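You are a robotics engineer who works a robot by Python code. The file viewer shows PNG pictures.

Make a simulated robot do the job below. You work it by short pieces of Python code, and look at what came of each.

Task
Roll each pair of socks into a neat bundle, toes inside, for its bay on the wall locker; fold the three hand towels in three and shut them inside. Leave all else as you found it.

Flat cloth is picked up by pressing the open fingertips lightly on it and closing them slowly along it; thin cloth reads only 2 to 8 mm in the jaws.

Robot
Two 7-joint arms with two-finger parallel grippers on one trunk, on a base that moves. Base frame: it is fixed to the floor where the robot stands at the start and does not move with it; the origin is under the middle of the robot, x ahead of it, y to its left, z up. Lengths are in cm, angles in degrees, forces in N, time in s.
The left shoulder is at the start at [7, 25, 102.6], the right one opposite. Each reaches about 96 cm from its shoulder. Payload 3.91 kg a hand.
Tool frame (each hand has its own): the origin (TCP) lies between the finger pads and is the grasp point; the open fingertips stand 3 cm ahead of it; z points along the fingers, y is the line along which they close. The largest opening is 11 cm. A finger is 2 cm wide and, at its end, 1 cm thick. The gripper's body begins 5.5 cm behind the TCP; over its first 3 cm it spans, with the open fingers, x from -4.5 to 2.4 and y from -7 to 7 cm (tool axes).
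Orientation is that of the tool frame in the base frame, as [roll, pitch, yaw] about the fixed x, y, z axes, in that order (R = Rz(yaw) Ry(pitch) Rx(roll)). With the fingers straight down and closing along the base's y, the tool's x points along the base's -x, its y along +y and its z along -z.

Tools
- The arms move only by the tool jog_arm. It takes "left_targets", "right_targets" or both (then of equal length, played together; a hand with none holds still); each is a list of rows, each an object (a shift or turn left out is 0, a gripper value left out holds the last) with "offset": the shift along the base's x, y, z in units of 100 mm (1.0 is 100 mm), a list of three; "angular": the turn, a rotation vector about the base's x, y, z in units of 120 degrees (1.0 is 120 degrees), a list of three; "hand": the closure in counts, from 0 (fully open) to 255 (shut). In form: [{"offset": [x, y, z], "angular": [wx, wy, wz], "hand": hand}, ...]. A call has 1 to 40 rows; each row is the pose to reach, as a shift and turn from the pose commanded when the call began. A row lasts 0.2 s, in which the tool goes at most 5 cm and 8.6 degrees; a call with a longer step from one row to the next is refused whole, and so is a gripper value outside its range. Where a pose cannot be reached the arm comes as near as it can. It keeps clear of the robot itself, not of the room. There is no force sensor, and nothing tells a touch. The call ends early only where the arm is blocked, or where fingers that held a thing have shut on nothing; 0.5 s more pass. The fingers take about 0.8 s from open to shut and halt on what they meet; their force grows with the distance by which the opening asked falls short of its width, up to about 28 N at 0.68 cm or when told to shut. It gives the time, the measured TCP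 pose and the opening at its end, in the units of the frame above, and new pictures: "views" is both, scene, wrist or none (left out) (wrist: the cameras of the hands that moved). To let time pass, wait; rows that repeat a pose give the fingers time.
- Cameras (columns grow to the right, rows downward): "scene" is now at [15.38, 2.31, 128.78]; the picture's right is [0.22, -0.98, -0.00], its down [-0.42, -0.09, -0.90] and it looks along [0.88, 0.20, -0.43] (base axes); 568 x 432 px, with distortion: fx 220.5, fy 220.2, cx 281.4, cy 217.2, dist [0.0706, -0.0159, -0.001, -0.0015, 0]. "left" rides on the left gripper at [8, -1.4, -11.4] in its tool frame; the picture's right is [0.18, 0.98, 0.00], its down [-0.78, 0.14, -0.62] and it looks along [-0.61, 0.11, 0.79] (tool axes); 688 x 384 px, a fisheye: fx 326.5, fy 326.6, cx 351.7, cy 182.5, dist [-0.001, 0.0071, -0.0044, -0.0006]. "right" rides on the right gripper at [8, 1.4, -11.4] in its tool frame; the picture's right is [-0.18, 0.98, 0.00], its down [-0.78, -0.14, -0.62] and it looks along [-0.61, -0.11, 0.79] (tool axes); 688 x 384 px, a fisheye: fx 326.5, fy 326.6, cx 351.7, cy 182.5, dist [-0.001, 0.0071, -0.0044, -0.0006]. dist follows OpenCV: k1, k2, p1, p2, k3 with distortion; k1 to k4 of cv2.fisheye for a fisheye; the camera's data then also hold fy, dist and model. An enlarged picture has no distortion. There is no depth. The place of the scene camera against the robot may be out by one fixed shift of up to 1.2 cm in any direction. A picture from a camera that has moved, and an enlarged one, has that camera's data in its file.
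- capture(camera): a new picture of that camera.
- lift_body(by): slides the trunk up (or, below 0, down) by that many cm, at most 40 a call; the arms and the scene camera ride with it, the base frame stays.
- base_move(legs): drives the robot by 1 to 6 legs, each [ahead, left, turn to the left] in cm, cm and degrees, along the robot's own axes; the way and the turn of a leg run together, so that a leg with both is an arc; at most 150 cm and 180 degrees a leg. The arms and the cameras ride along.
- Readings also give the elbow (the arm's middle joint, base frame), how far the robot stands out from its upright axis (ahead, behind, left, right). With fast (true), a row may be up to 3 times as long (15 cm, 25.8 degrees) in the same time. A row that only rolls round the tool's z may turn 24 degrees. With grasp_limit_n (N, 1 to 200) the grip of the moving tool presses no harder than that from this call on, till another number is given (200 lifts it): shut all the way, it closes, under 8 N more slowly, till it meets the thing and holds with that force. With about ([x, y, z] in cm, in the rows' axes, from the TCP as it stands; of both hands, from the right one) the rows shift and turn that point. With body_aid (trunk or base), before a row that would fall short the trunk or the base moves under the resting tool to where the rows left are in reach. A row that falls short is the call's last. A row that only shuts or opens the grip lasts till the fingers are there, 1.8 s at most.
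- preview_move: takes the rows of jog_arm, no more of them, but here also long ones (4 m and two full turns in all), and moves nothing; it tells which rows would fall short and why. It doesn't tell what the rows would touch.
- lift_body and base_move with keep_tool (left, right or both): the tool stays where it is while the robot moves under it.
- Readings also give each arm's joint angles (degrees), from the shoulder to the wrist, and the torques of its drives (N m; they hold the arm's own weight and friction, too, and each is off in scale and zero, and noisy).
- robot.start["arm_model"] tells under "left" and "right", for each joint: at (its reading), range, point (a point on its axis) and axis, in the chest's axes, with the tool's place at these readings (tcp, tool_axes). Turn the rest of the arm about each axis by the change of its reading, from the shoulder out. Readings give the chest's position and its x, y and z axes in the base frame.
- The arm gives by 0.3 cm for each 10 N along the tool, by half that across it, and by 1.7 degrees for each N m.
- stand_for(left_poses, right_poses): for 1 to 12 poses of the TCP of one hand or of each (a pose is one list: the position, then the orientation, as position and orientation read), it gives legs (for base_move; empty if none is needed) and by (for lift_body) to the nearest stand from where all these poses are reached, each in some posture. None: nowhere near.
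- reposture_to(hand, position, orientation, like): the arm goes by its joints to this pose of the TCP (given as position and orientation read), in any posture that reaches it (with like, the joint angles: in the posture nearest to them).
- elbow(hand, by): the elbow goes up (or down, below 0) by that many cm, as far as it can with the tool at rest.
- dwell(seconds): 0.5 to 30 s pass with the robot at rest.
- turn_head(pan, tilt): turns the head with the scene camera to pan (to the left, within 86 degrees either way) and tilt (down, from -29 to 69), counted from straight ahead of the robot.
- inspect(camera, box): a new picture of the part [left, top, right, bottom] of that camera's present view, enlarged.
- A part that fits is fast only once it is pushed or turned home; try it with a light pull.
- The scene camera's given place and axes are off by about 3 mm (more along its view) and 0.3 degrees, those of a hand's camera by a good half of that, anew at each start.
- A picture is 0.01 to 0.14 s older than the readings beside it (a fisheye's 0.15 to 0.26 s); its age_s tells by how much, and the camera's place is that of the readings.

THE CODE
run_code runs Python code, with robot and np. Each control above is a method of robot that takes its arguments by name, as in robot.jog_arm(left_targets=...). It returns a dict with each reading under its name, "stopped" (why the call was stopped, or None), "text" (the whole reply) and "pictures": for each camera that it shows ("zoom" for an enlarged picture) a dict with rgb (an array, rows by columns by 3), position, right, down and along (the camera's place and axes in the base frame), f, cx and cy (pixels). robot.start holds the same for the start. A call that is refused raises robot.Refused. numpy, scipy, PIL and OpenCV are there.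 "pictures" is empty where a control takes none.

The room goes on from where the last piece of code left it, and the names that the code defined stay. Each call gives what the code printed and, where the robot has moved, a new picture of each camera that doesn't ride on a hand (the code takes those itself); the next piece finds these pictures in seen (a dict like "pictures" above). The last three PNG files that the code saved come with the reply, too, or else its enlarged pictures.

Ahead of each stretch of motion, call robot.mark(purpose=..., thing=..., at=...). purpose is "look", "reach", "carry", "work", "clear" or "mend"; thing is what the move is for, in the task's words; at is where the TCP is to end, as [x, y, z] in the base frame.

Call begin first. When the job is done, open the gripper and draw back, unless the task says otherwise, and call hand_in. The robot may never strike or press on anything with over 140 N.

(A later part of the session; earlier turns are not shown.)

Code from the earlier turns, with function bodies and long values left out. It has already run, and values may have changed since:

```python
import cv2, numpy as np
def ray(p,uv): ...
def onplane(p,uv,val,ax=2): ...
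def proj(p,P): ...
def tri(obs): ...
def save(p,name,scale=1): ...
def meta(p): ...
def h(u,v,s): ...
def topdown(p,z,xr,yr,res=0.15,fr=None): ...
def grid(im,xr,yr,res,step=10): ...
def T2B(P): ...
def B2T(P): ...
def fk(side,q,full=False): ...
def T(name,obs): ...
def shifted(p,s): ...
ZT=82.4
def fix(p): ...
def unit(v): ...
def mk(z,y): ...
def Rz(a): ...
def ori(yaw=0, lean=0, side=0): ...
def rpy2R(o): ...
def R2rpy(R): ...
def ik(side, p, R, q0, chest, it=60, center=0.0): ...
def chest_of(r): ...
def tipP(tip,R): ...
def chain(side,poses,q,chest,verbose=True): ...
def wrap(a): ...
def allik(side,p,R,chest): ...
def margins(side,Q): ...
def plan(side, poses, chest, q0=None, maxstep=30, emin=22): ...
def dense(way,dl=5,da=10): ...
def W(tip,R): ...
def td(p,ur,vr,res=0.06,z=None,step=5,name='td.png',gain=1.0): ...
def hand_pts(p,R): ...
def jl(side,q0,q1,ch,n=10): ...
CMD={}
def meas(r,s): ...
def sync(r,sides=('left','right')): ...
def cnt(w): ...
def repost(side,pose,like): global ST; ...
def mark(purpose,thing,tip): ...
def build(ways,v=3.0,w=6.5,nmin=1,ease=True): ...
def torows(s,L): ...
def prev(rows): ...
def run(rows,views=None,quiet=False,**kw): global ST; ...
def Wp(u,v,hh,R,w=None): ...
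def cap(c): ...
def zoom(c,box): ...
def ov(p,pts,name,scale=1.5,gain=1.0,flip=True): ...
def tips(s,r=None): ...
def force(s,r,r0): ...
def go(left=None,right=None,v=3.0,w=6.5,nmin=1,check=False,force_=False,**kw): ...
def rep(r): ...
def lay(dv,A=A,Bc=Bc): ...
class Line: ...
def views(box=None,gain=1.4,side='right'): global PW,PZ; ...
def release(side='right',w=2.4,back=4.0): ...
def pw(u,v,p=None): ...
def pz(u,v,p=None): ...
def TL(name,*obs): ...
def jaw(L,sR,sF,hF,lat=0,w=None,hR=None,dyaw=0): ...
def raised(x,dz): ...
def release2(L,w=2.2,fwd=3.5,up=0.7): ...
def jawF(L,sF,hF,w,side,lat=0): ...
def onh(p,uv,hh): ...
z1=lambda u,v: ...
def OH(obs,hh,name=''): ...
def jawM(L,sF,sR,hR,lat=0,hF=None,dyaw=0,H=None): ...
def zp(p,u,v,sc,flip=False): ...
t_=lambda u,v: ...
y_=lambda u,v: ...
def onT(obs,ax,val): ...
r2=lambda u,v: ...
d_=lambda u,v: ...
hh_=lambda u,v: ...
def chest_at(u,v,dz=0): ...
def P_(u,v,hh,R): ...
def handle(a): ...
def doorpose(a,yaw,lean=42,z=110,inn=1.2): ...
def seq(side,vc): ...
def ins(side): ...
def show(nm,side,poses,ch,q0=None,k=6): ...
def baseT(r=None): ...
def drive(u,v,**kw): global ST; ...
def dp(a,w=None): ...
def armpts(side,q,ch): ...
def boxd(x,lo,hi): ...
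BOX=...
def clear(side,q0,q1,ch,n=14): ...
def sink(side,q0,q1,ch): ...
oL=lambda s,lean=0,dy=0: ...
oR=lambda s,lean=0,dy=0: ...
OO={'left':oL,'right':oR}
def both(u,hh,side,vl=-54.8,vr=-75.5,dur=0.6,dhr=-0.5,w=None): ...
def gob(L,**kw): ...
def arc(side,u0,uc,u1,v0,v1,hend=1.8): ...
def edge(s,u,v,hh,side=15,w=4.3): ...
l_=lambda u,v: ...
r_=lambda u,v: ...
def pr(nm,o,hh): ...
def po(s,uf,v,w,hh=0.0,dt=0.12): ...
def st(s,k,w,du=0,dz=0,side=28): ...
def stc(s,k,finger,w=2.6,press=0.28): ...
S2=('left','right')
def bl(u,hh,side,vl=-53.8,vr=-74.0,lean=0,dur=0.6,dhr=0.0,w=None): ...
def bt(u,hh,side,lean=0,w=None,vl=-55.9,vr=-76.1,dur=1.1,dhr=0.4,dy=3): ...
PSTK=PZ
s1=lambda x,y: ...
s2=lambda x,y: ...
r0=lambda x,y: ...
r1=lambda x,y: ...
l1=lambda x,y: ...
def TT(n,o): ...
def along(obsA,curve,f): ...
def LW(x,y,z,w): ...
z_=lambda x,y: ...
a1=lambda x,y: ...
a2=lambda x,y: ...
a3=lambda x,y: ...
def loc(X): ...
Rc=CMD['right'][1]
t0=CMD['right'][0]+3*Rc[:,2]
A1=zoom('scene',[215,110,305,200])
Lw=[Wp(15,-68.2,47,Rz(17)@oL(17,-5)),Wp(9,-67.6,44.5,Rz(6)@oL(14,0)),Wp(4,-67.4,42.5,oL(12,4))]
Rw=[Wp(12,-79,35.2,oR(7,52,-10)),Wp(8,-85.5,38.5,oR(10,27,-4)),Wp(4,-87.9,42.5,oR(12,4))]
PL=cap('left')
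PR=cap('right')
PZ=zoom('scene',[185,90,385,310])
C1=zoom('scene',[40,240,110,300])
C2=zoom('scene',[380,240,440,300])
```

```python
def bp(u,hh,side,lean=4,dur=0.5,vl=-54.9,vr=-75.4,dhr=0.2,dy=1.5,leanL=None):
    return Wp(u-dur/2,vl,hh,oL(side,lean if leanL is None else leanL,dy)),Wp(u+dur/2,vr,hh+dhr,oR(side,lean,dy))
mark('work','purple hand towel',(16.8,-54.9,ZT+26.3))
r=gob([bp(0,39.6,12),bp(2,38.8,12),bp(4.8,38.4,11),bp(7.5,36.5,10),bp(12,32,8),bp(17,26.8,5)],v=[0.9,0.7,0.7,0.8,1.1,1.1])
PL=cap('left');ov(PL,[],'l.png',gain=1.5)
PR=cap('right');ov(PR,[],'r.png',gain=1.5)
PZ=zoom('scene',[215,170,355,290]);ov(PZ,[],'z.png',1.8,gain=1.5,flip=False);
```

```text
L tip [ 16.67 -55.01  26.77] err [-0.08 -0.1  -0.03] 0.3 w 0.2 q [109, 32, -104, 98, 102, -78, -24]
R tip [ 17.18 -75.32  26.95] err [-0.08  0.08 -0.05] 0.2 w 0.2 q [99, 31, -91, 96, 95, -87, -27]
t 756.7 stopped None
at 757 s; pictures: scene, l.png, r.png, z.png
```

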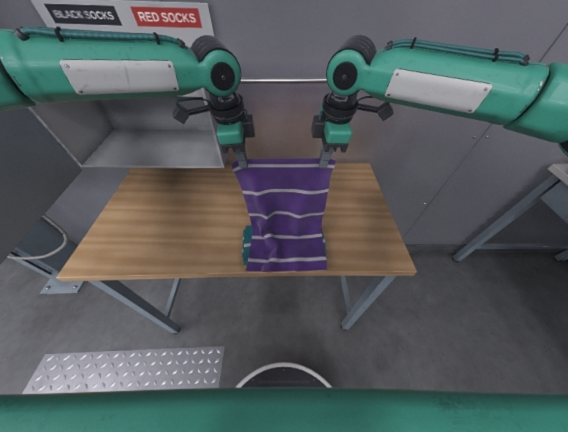

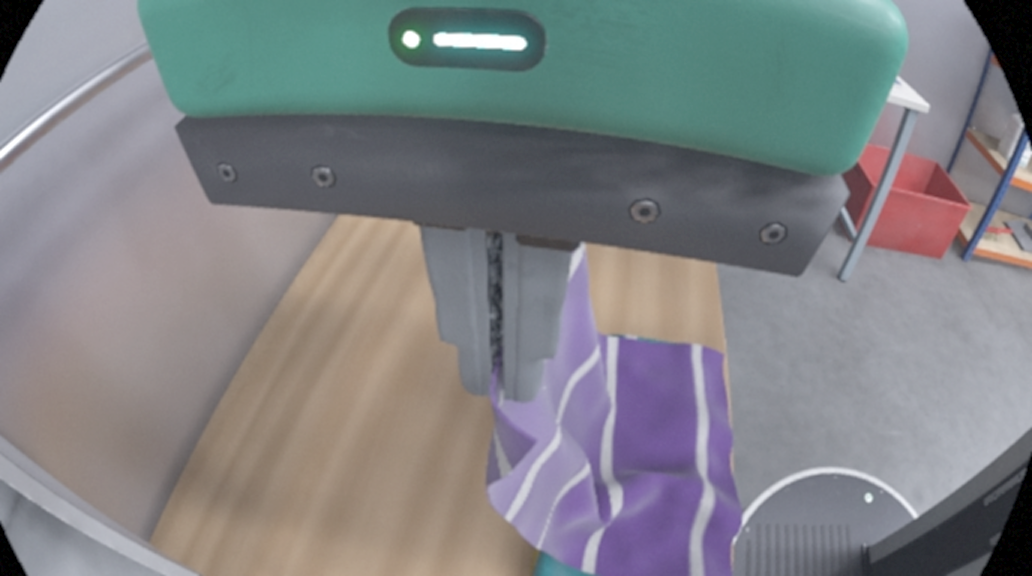

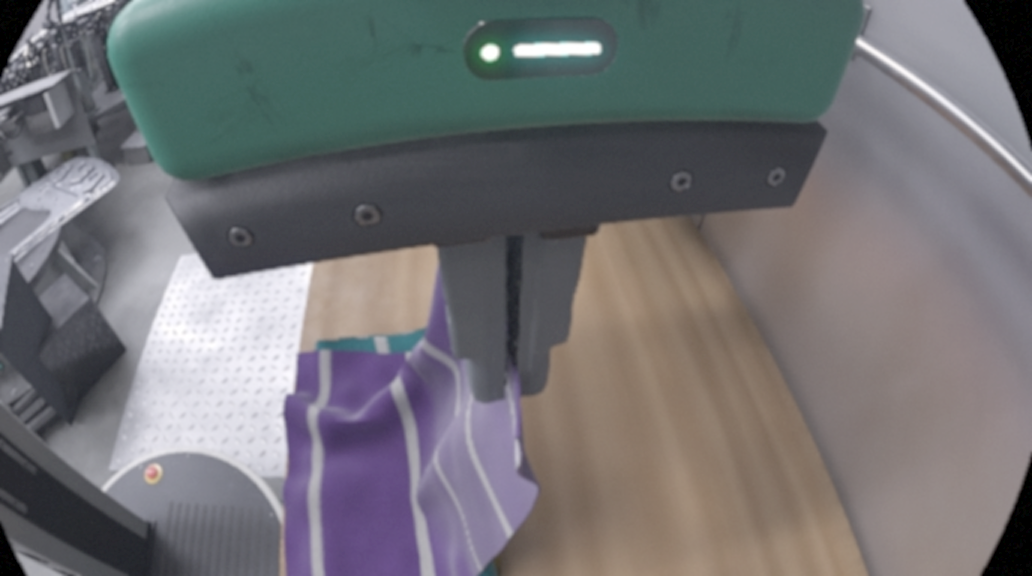

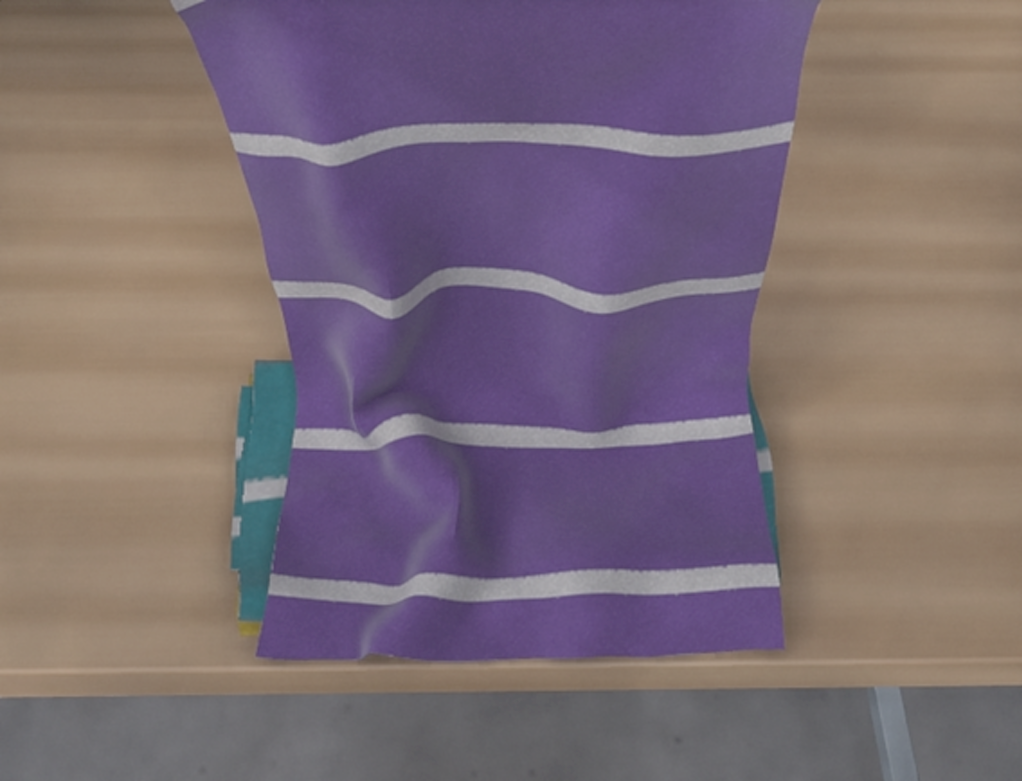

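```python
for nm,(x,y) in dict(hL=(258,657),hR=(785,649),EL=(271,585),ER=(778,574),DL=(294,438),DR=(750,424),TL=(240,620),TfL=(256,361)).items(): pr(nm,z_(x,y),1.6)
mark('work','purple hand towel',(21.5,-54.4,ZT+26.3))
r=gob([bp(21.5,26.3,5,vl=-54.3,vr=-75.0)],v=0.7)
PL=cap('left');ov(PL,[],'l.png',gain=1.5)
PZ=zoom('scene',[215,170,355,290]);ov(PZ,[],'z.png',1.8,gain=1.5,flip=False);
```

```text
hL [ -0.1 -53.7]
hR [  0. -78.]
EL [  3.6 -54. ]
ER [  3.9 -78.2]
DL [ 12.  -54.5]
DR [ 12.7 -78. ]
TL [  1.8 -52.7]
TfL [ 17.  -52.1]
L tip [ 21.18 -54.44  26.25] err [-0.07 -0.13 -0.05] 0.3 w 0.2 q [107, 29, -105, 89, 103, -78, -30]
R tip [ 21.69 -74.81  26.48] err [-0.06  0.18 -0.02] 0.3 w 0.2 q [98, 28, -90, 87, 95, -87, -33]
t 759.3 stopped None
at 760 s; pictures: scene, l.png, z.png
```

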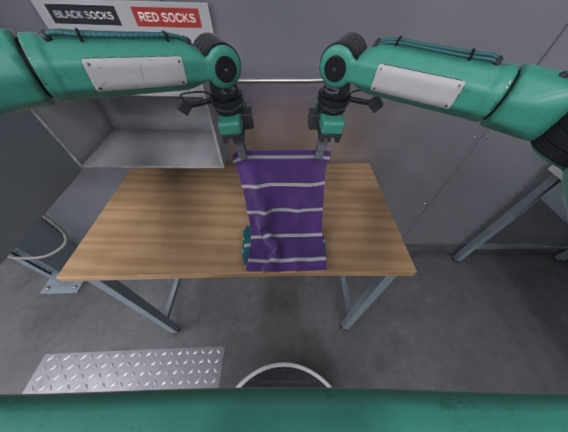

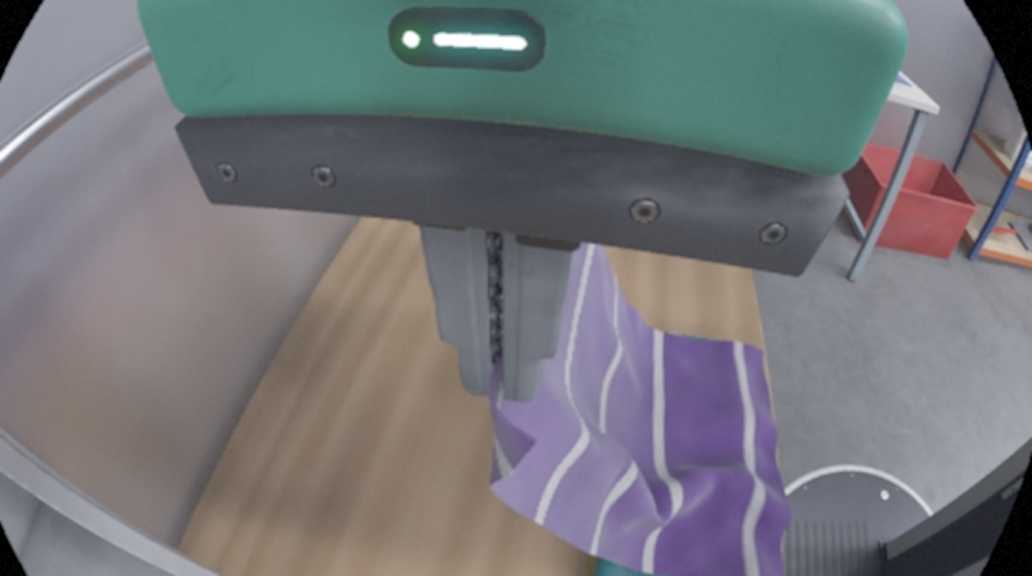

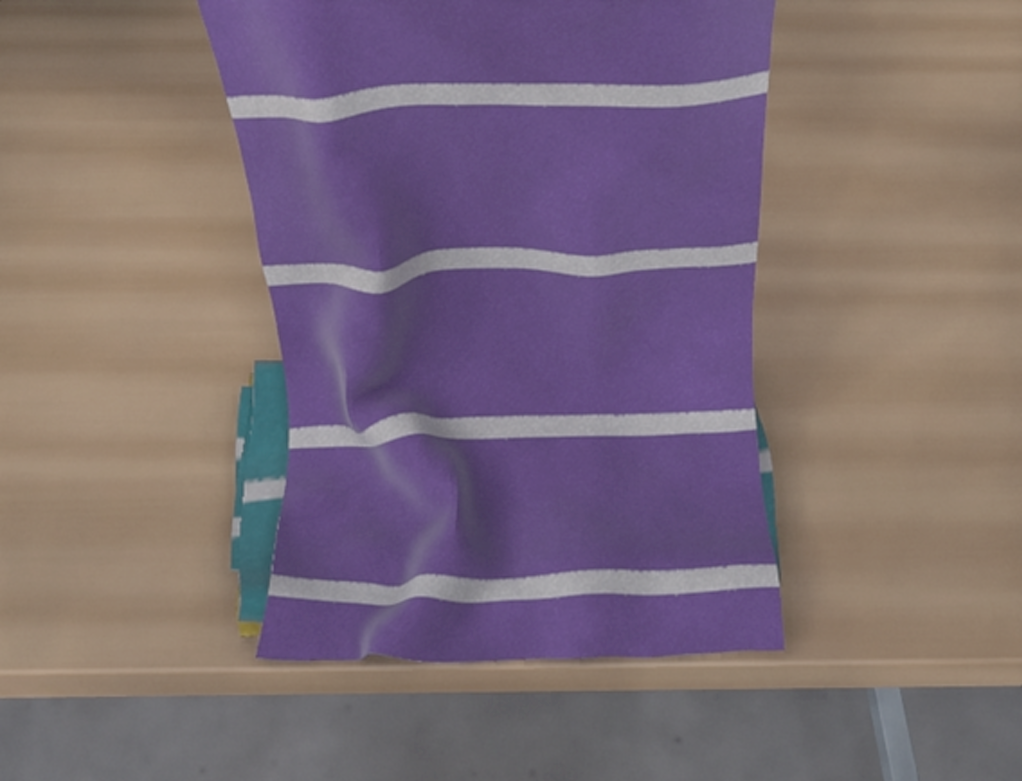

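```python
mark('mend','purple hand towel',(14,-54.4,ZT+34.5))
k_=dict(vl=-54.4,vr=-75.1)
r=gob([bp(17.5,31,8,**k_),bp(14,34.6,10,**k_)],v=1.0)
PL=cap('left');ov(PL,[],'l.png',gain=1.5)
PZ=zoom('scene',[215,170,355,290]);ov(PZ,[],'z.png',1.8,gain=1.5,flip=False);
```

```text
L tip [ 13.67 -54.49  34.57] err [-0.07 -0.08 -0.03] 0.4 w 0.2 q [117, 34, -101, 104, 104, -81, -20]
R tip [ 14.21 -74.93  34.77] err [-0.03  0.16 -0.03] 0.2 w 0.2 q [106, 33, -87, 102, 97, -91, -22]
t 762.6 stopped None
at 763 s; pictures: scene, l.png, z.png
```

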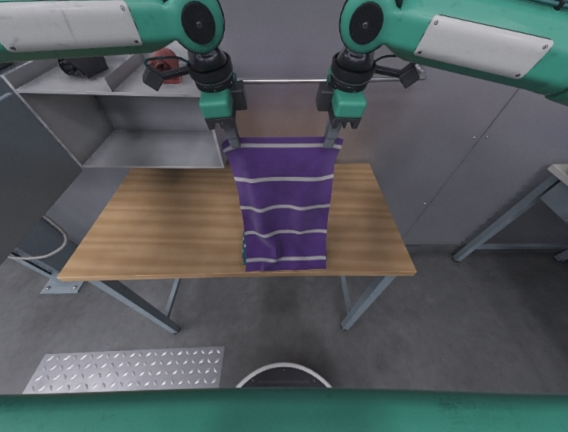

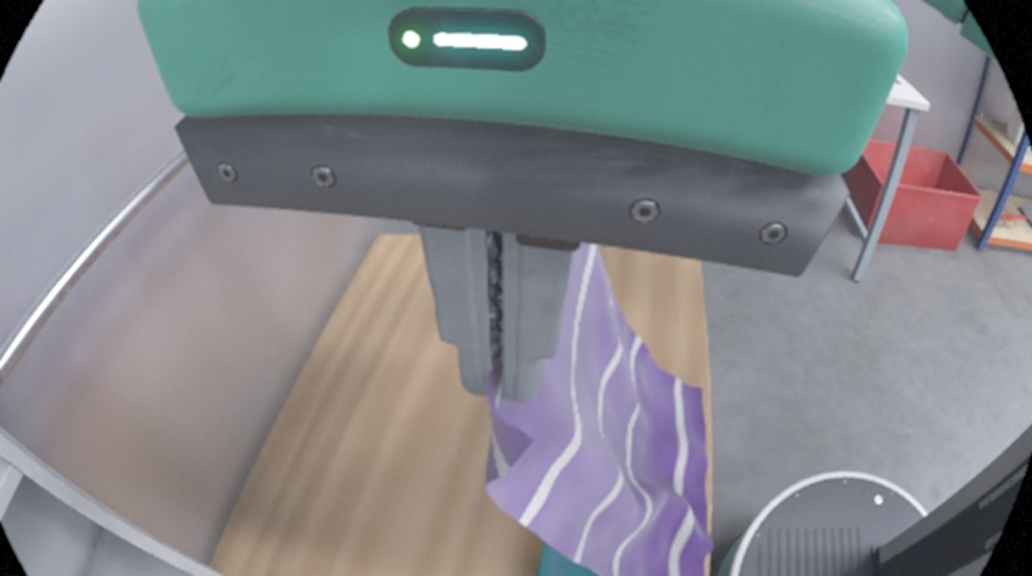

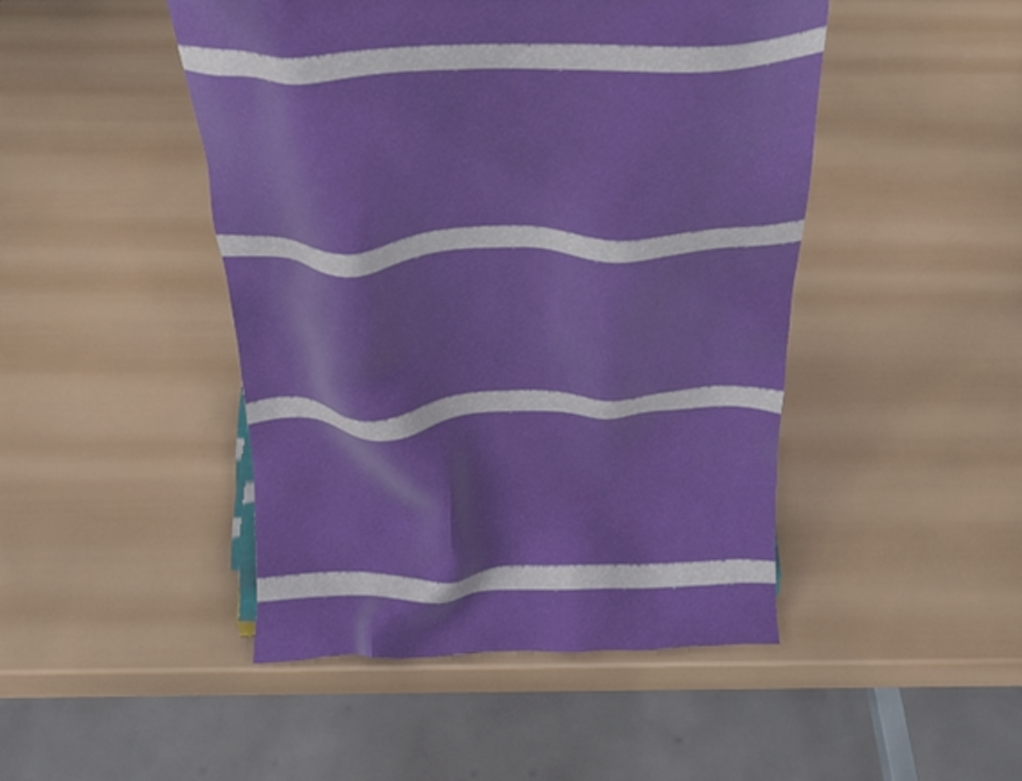

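```python
r=gob([bp(17.3,34.7,10,**k_)],v=0.6)
PL=cap('left');ov(PL,[],'l.png',gain=1.5)
PZ=zoom('scene',[215,170,355,290]);ov(PZ,[],'z.png',1.8,gain=1.5,flip=False);
```

```text
L tip [ 16.99 -54.56  34.64] err [-0.05 -0.14 -0.06] 0.5 w 0.2 q [115, 32, -101, 98, 104, -82, -24]
R tip [ 17.52 -74.97  34.86] err [-0.03  0.12 -0.04] 0.3 w 0.2 q [105, 31, -87, 96, 96, -91, -27]
t 765.0 stopped None
at 765 s; pictures: scene, l.png, z.png
```

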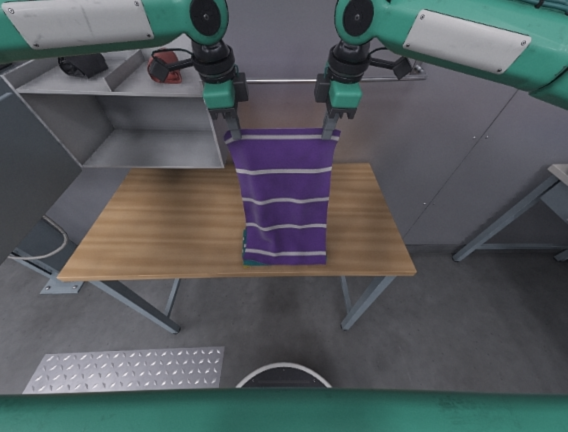

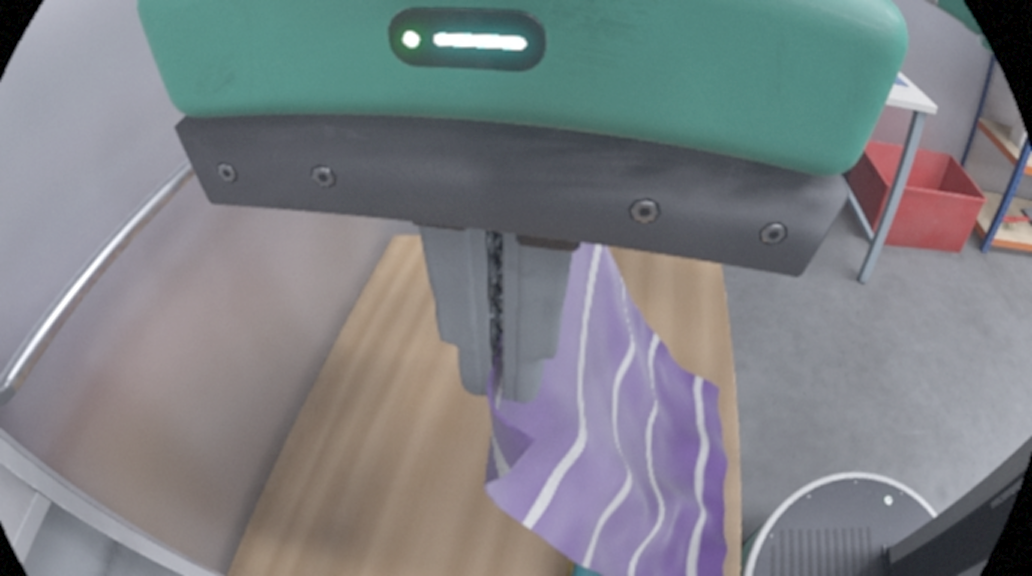

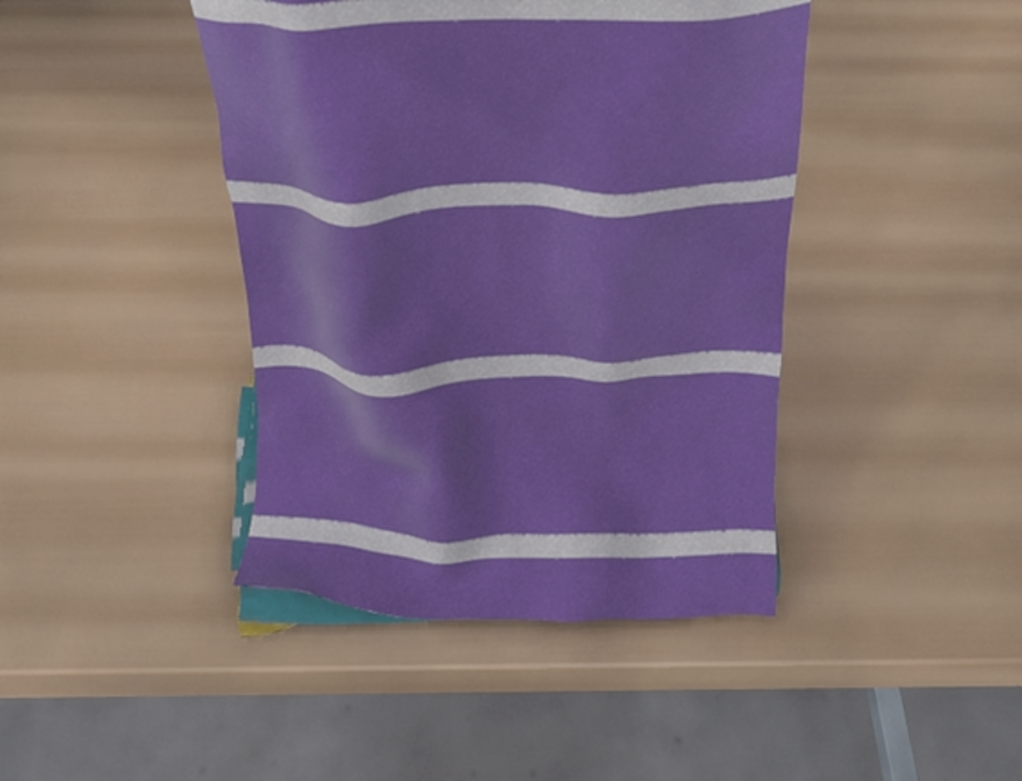

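```python
mark('work','purple hand towel',(3,-54.6,ZT+15.6))
k_=dict(vl=-54.6,vr=-75.3)
r=gob([bp(20,30.5,8,**k_),bp(19,27.7,7,**k_),bp(16,26.2,8,**k_),bp(12,24.2,10,**k_),bp(8,20.4,10,**k_),bp(3.2,15.7,6,**k_)],v=[1.0,0.8,0.8,1,1.1,1.1])
PL=cap('left');ov(PL,[],'l.png',gain=1.5)
PR=cap('right');ov(PR,[],'r.png',gain=1.5)
PZ=zoom('scene',[215,170,355,290]);ov(PZ,[],'z.png',1.8,gain=1.5,flip=False);
```

```text
L tip [  2.88 -54.78  15.77] err [-0.08 -0.15  0.06] 0.6 w 0.2 q [104, 37, -111, 124, 85, -68, -1]
R tip [  3.4  -75.17  15.92] err [-0.05  0.11  0.02] 0.3 w 0.2 q [91, 38, -97, 122, 82, -79, -7]
t 771.7 stopped None
at 772 s; pictures: scene, l.png, r.png, z.png
```

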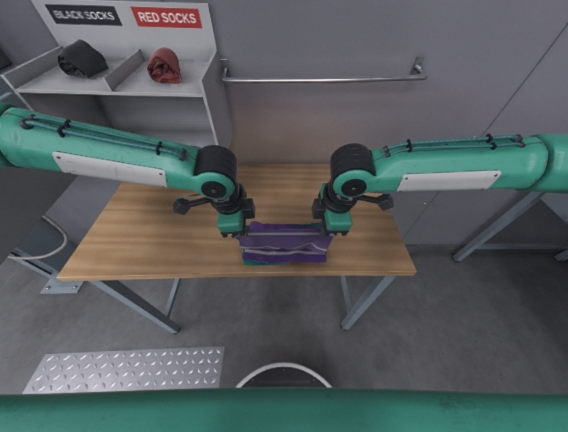

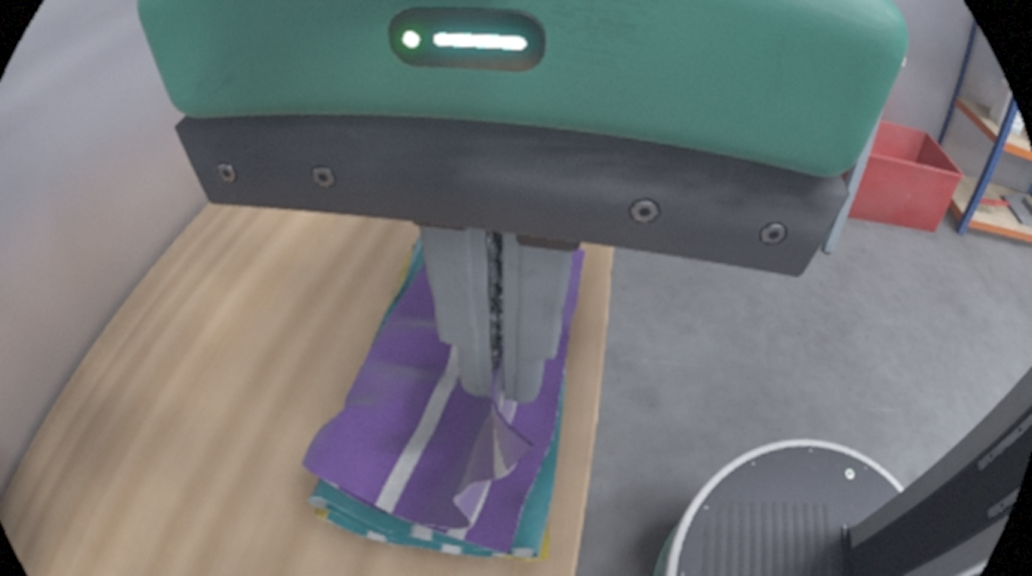

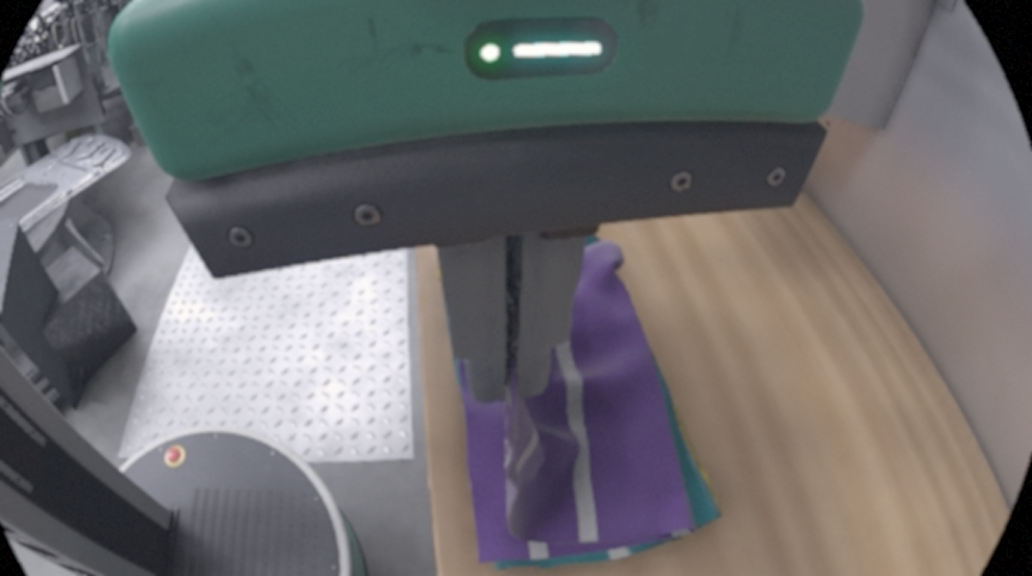

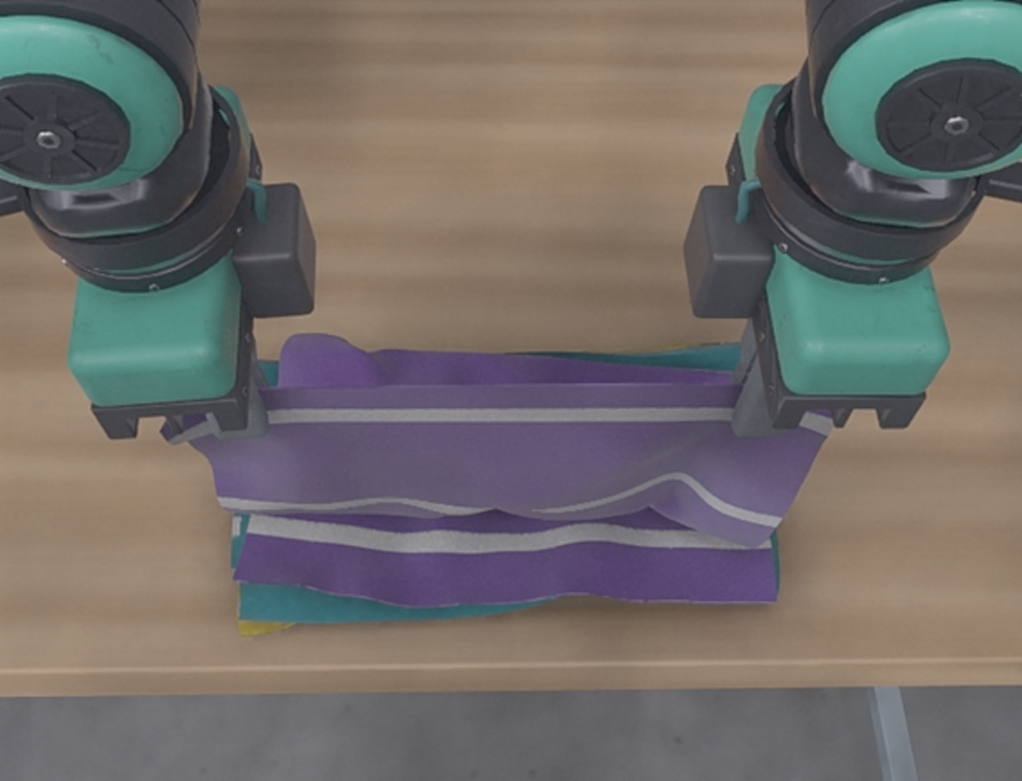

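```python
mark('work','purple hand towel',(13.9,-54.6,ZT+4))
k_=dict(vl=-54.5,vr=-75.2)
r=gob([bp(0.6,15.3,6,dur=1.2,**k_),bp(1.6,13.6,0,dur=0.8,**k_),bp(3.6,12.5,-6,dur=0.4,**k_),bp(6.2,11.2,-14,dur=0.2,**k_),bp(9.2,8.7,-24,dur=0.2,leanL=1,**k_),bp(12,6,-32,dur=0.2,leanL=-1,**k_),bp(13.9,4.0,-38,dur=0.2,lean=2,leanL=-3,**k_)],v=[0.7,0.7,0.8,0.9,1,1,0.9],w=4)
q=np.array(r['left_joint angles']);print('clear',[round(float(min(boxd(x,*b_)-r_ for x,r_ in armpts('left',q,chest_of(r)))),1) for b_ in BOX])
PL=cap('left');ov(PL,[],'l.png',gain=1.5)
PR=cap('right');ov(PR,[],'r.png',gain=1.5)
PZ=zoom('scene',[215,170,355,290]);ov(PZ,[],'z.png',1.8,gain=1.5,flip=False);
```

```text
L tip [ 13.72 -54.59   3.99] err [-0.09 -0.08 -0.  ] 0.4 w 0.2 q [83, 15, -110, 60, 120, -96, -47]
R tip [ 13.96 -75.04   4.18] err [-0.04  0.16 -0.02] 0.0 w 0.2 q [77, 15, -98, 59, 112, -101, -48]
t 777.9 stopped None
clear [22.5, 5.1, 17.3, 21.0, 12.0, 1.6]
at 778 s; pictures: scene, l.png, r.png, z.png
```

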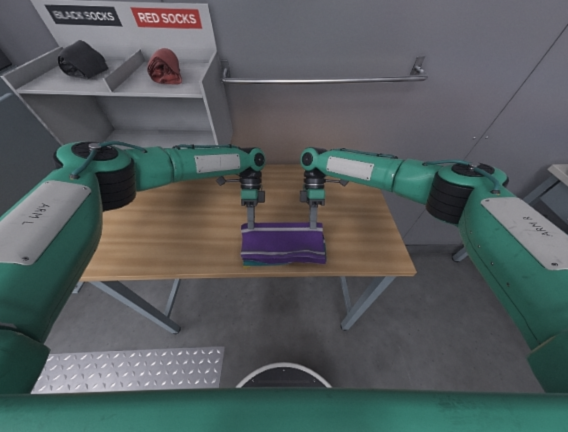

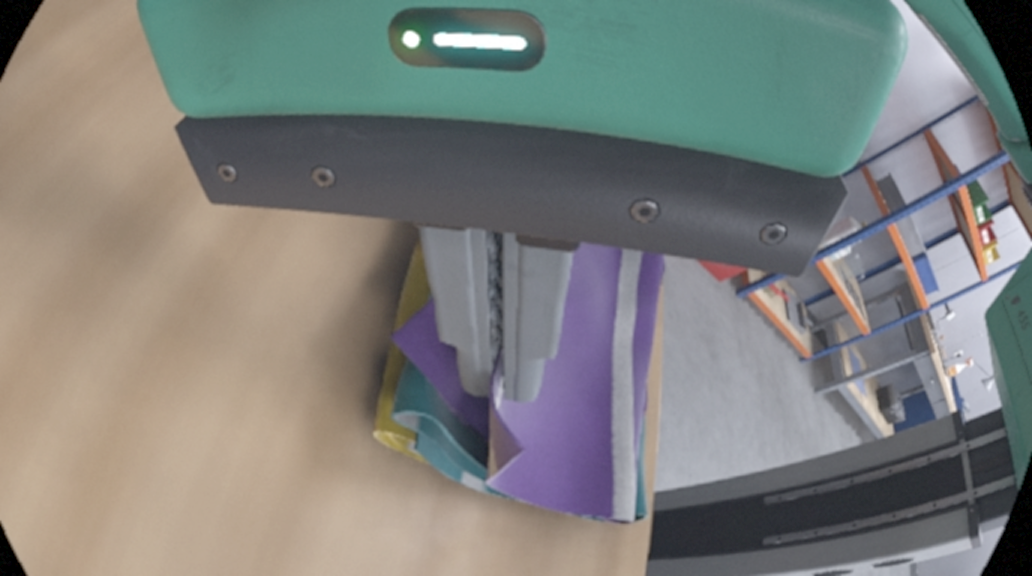

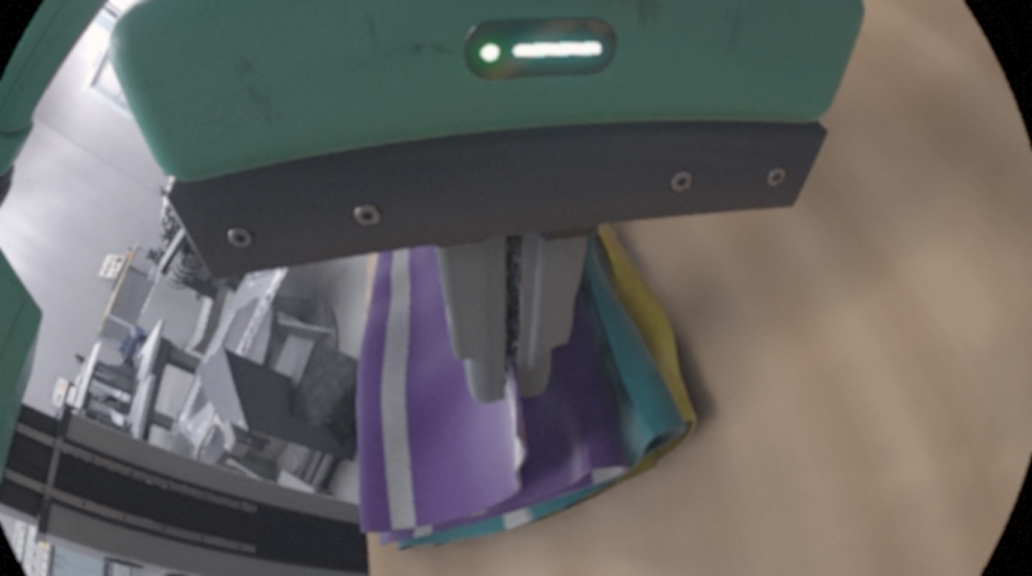

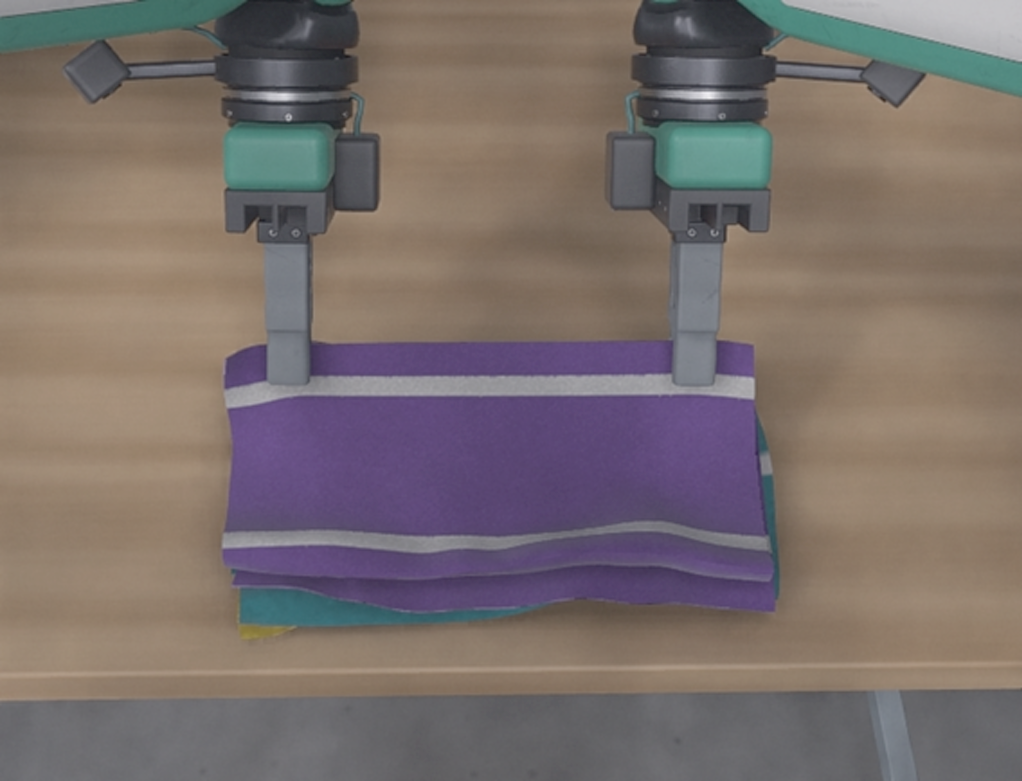

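```python
r=gob([bp(13.8,3.8,-38,dur=0.2,lean=2,leanL=-3,vl=-55.1,vr=-75.7)],v=0.4,quiet=True)
mark('clear','purple hand towel',(15,-55.5,ZT+11))
ways={}
for s in S2:
    x=release(s,2.2,2.4);tip=x[1][0]+3*x[1][1][:,2]
    R2=OO[s](-26,0,0)
    ways[s]=x+[(tipP(tip+[1.5,0,2.0],R2),R2,2.2),(tipP(tip+[1.0,0,5.5],OO[s](-8)),OO[s](-8),2.2)]
r=go(**ways,v=[0.4,0.8,1.2,2],nmin=[3,1,1,1])
PZ=zoom('scene',[232,205,340,285]);ov(PZ,[],'z.png',1.8,gain=1.3,flip=False)
PL=cap('left');ov(PL,[],'l.png',gain=1.4)
PR=cap('right');ov(PR,[],'r.png',gain=1.4);
```

```text
L tip [ 15.25 -55.25  11.81] err [-0.14 -0.04  0.  ] 0.1 w 2.18 q [97, 25, -111, 90, 104, -76, -30]
R tip [ 15.47 -75.82  12.05] err [-0.11 -0.06  0.04] 0.1 w 2.2 q [90, 27, -100, 89, 97, -84, -30]
t 782.1 stopped None
at 782 s; pictures: scene, z.png, l.png, r.png
```

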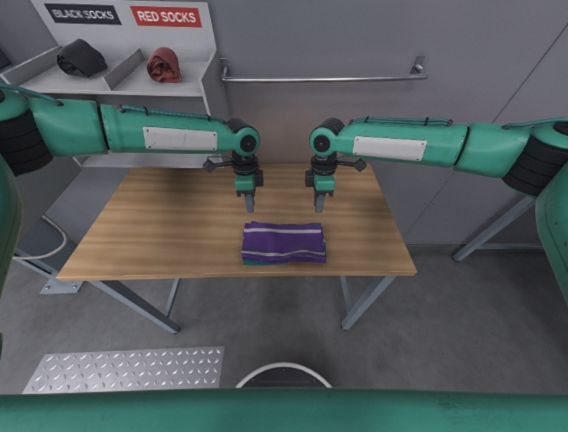

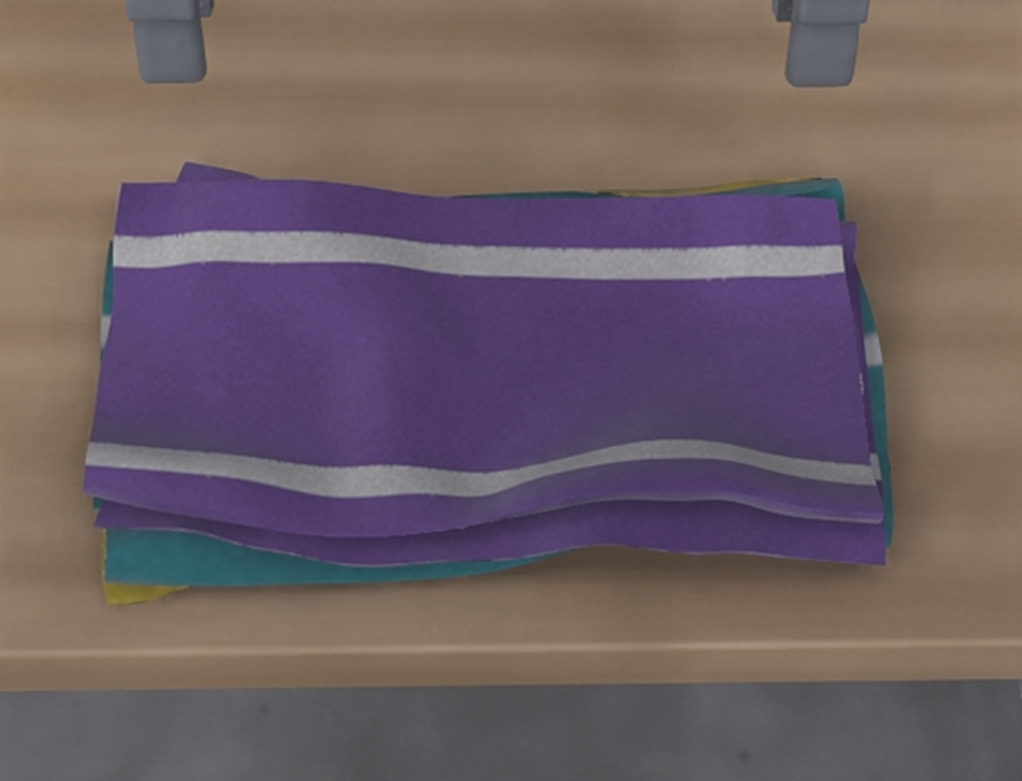

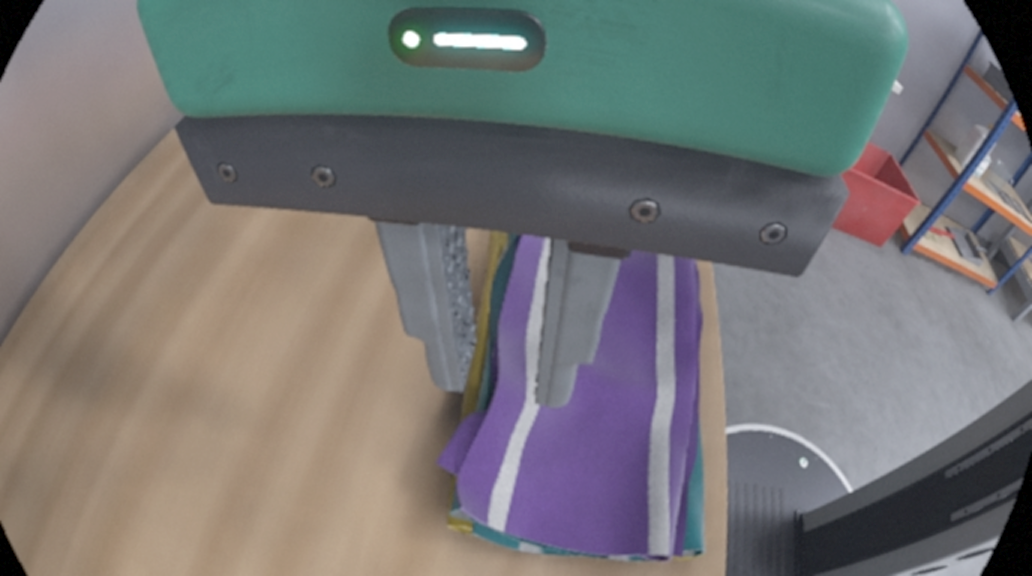

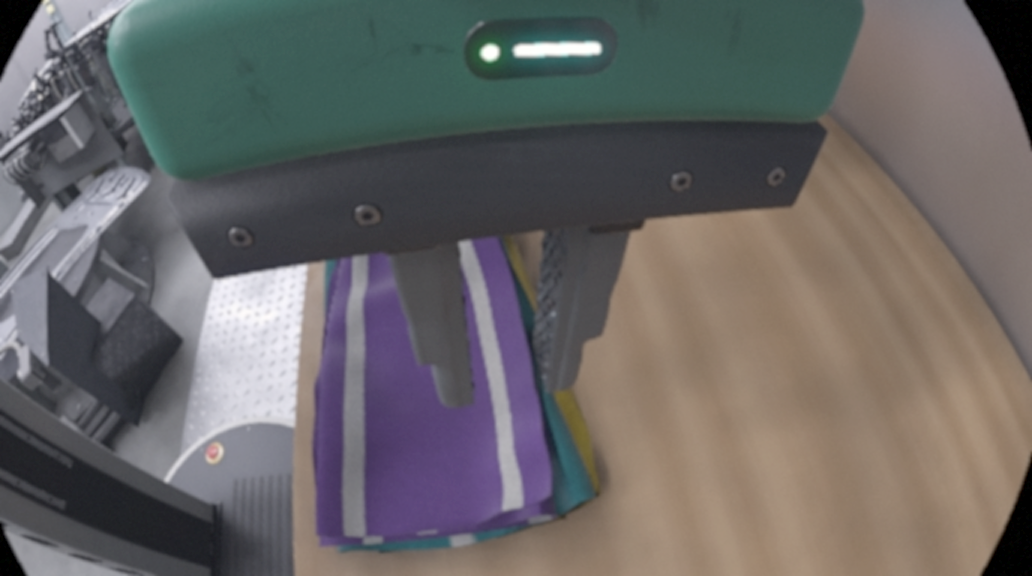

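```python
PSTK=PZ
td(PZ,(-3,23),(-84,-46),res=0.04,z=ZT+2.4,name='td.png',gain=1.3)
for nm,(a_,b_) in dict(pTopL=((122,184),pw(470,517,PL)),pfoldL=((186,162),pw(440,463,PL)),pnearL=((85,492),pw(672,556,PL)),tnearL=((106,582),pw(703,552,PL)),
    pTopR=((835,198),pw(551,500,PR)),pnearR=((882,520),pw(320,538,PR)),tfarR=((840,182),pw(595,495,PR)),AL=((114,251),pw(497,528,PL)),AR=((843,259),pw(513,508,PR)),BL=((87,454),pw(658,554,PL)),BR=((873,476),pw(355,535,PR))).items(): TT(nm,[z_(*a_),b_])
LK=zoom('scene',[0,60,240,190]);ov(LK,[(31.6,-45.2,97.5),(31.6,0.7,97.5),(54,-44.4,98.3),(54,0,98.3),(31.6,-45.2,120.8),(31.6,0.7,120.8)],'z.png',2,gain=1.2,flip=False);
```

```text
pTopL [ 15.2 -52.    4.8] [0.38, 0.38]
pfoldL [ 17.  -54.2   3.9] [0.17, 0.17]
pnearL [  4.5 -51.8   2.5] [0.06, 0.06]
tnearL [  2.  -52.5   1.1] [0.13, 0.13]
pTopR [ 16.3 -78.    2.4] [0.23, 0.23]
pnearR [  3.6 -78.    1.8] [0.11, 0.11]
tfarR [ 18.4 -78.3   1. ] [0.15, 0.15]
AL [ 13.7 -51.9   3.1] [0.13, 0.13]
AR [ 14.3 -78.    1.7] [0.04, 0.04]
BL [  5.6 -51.8   3. ] [0.12, 0.12]
BR [  5.5 -78.    1.4] [0.06, 0.06]
at 782 s; pictures: td.png, z.png
```

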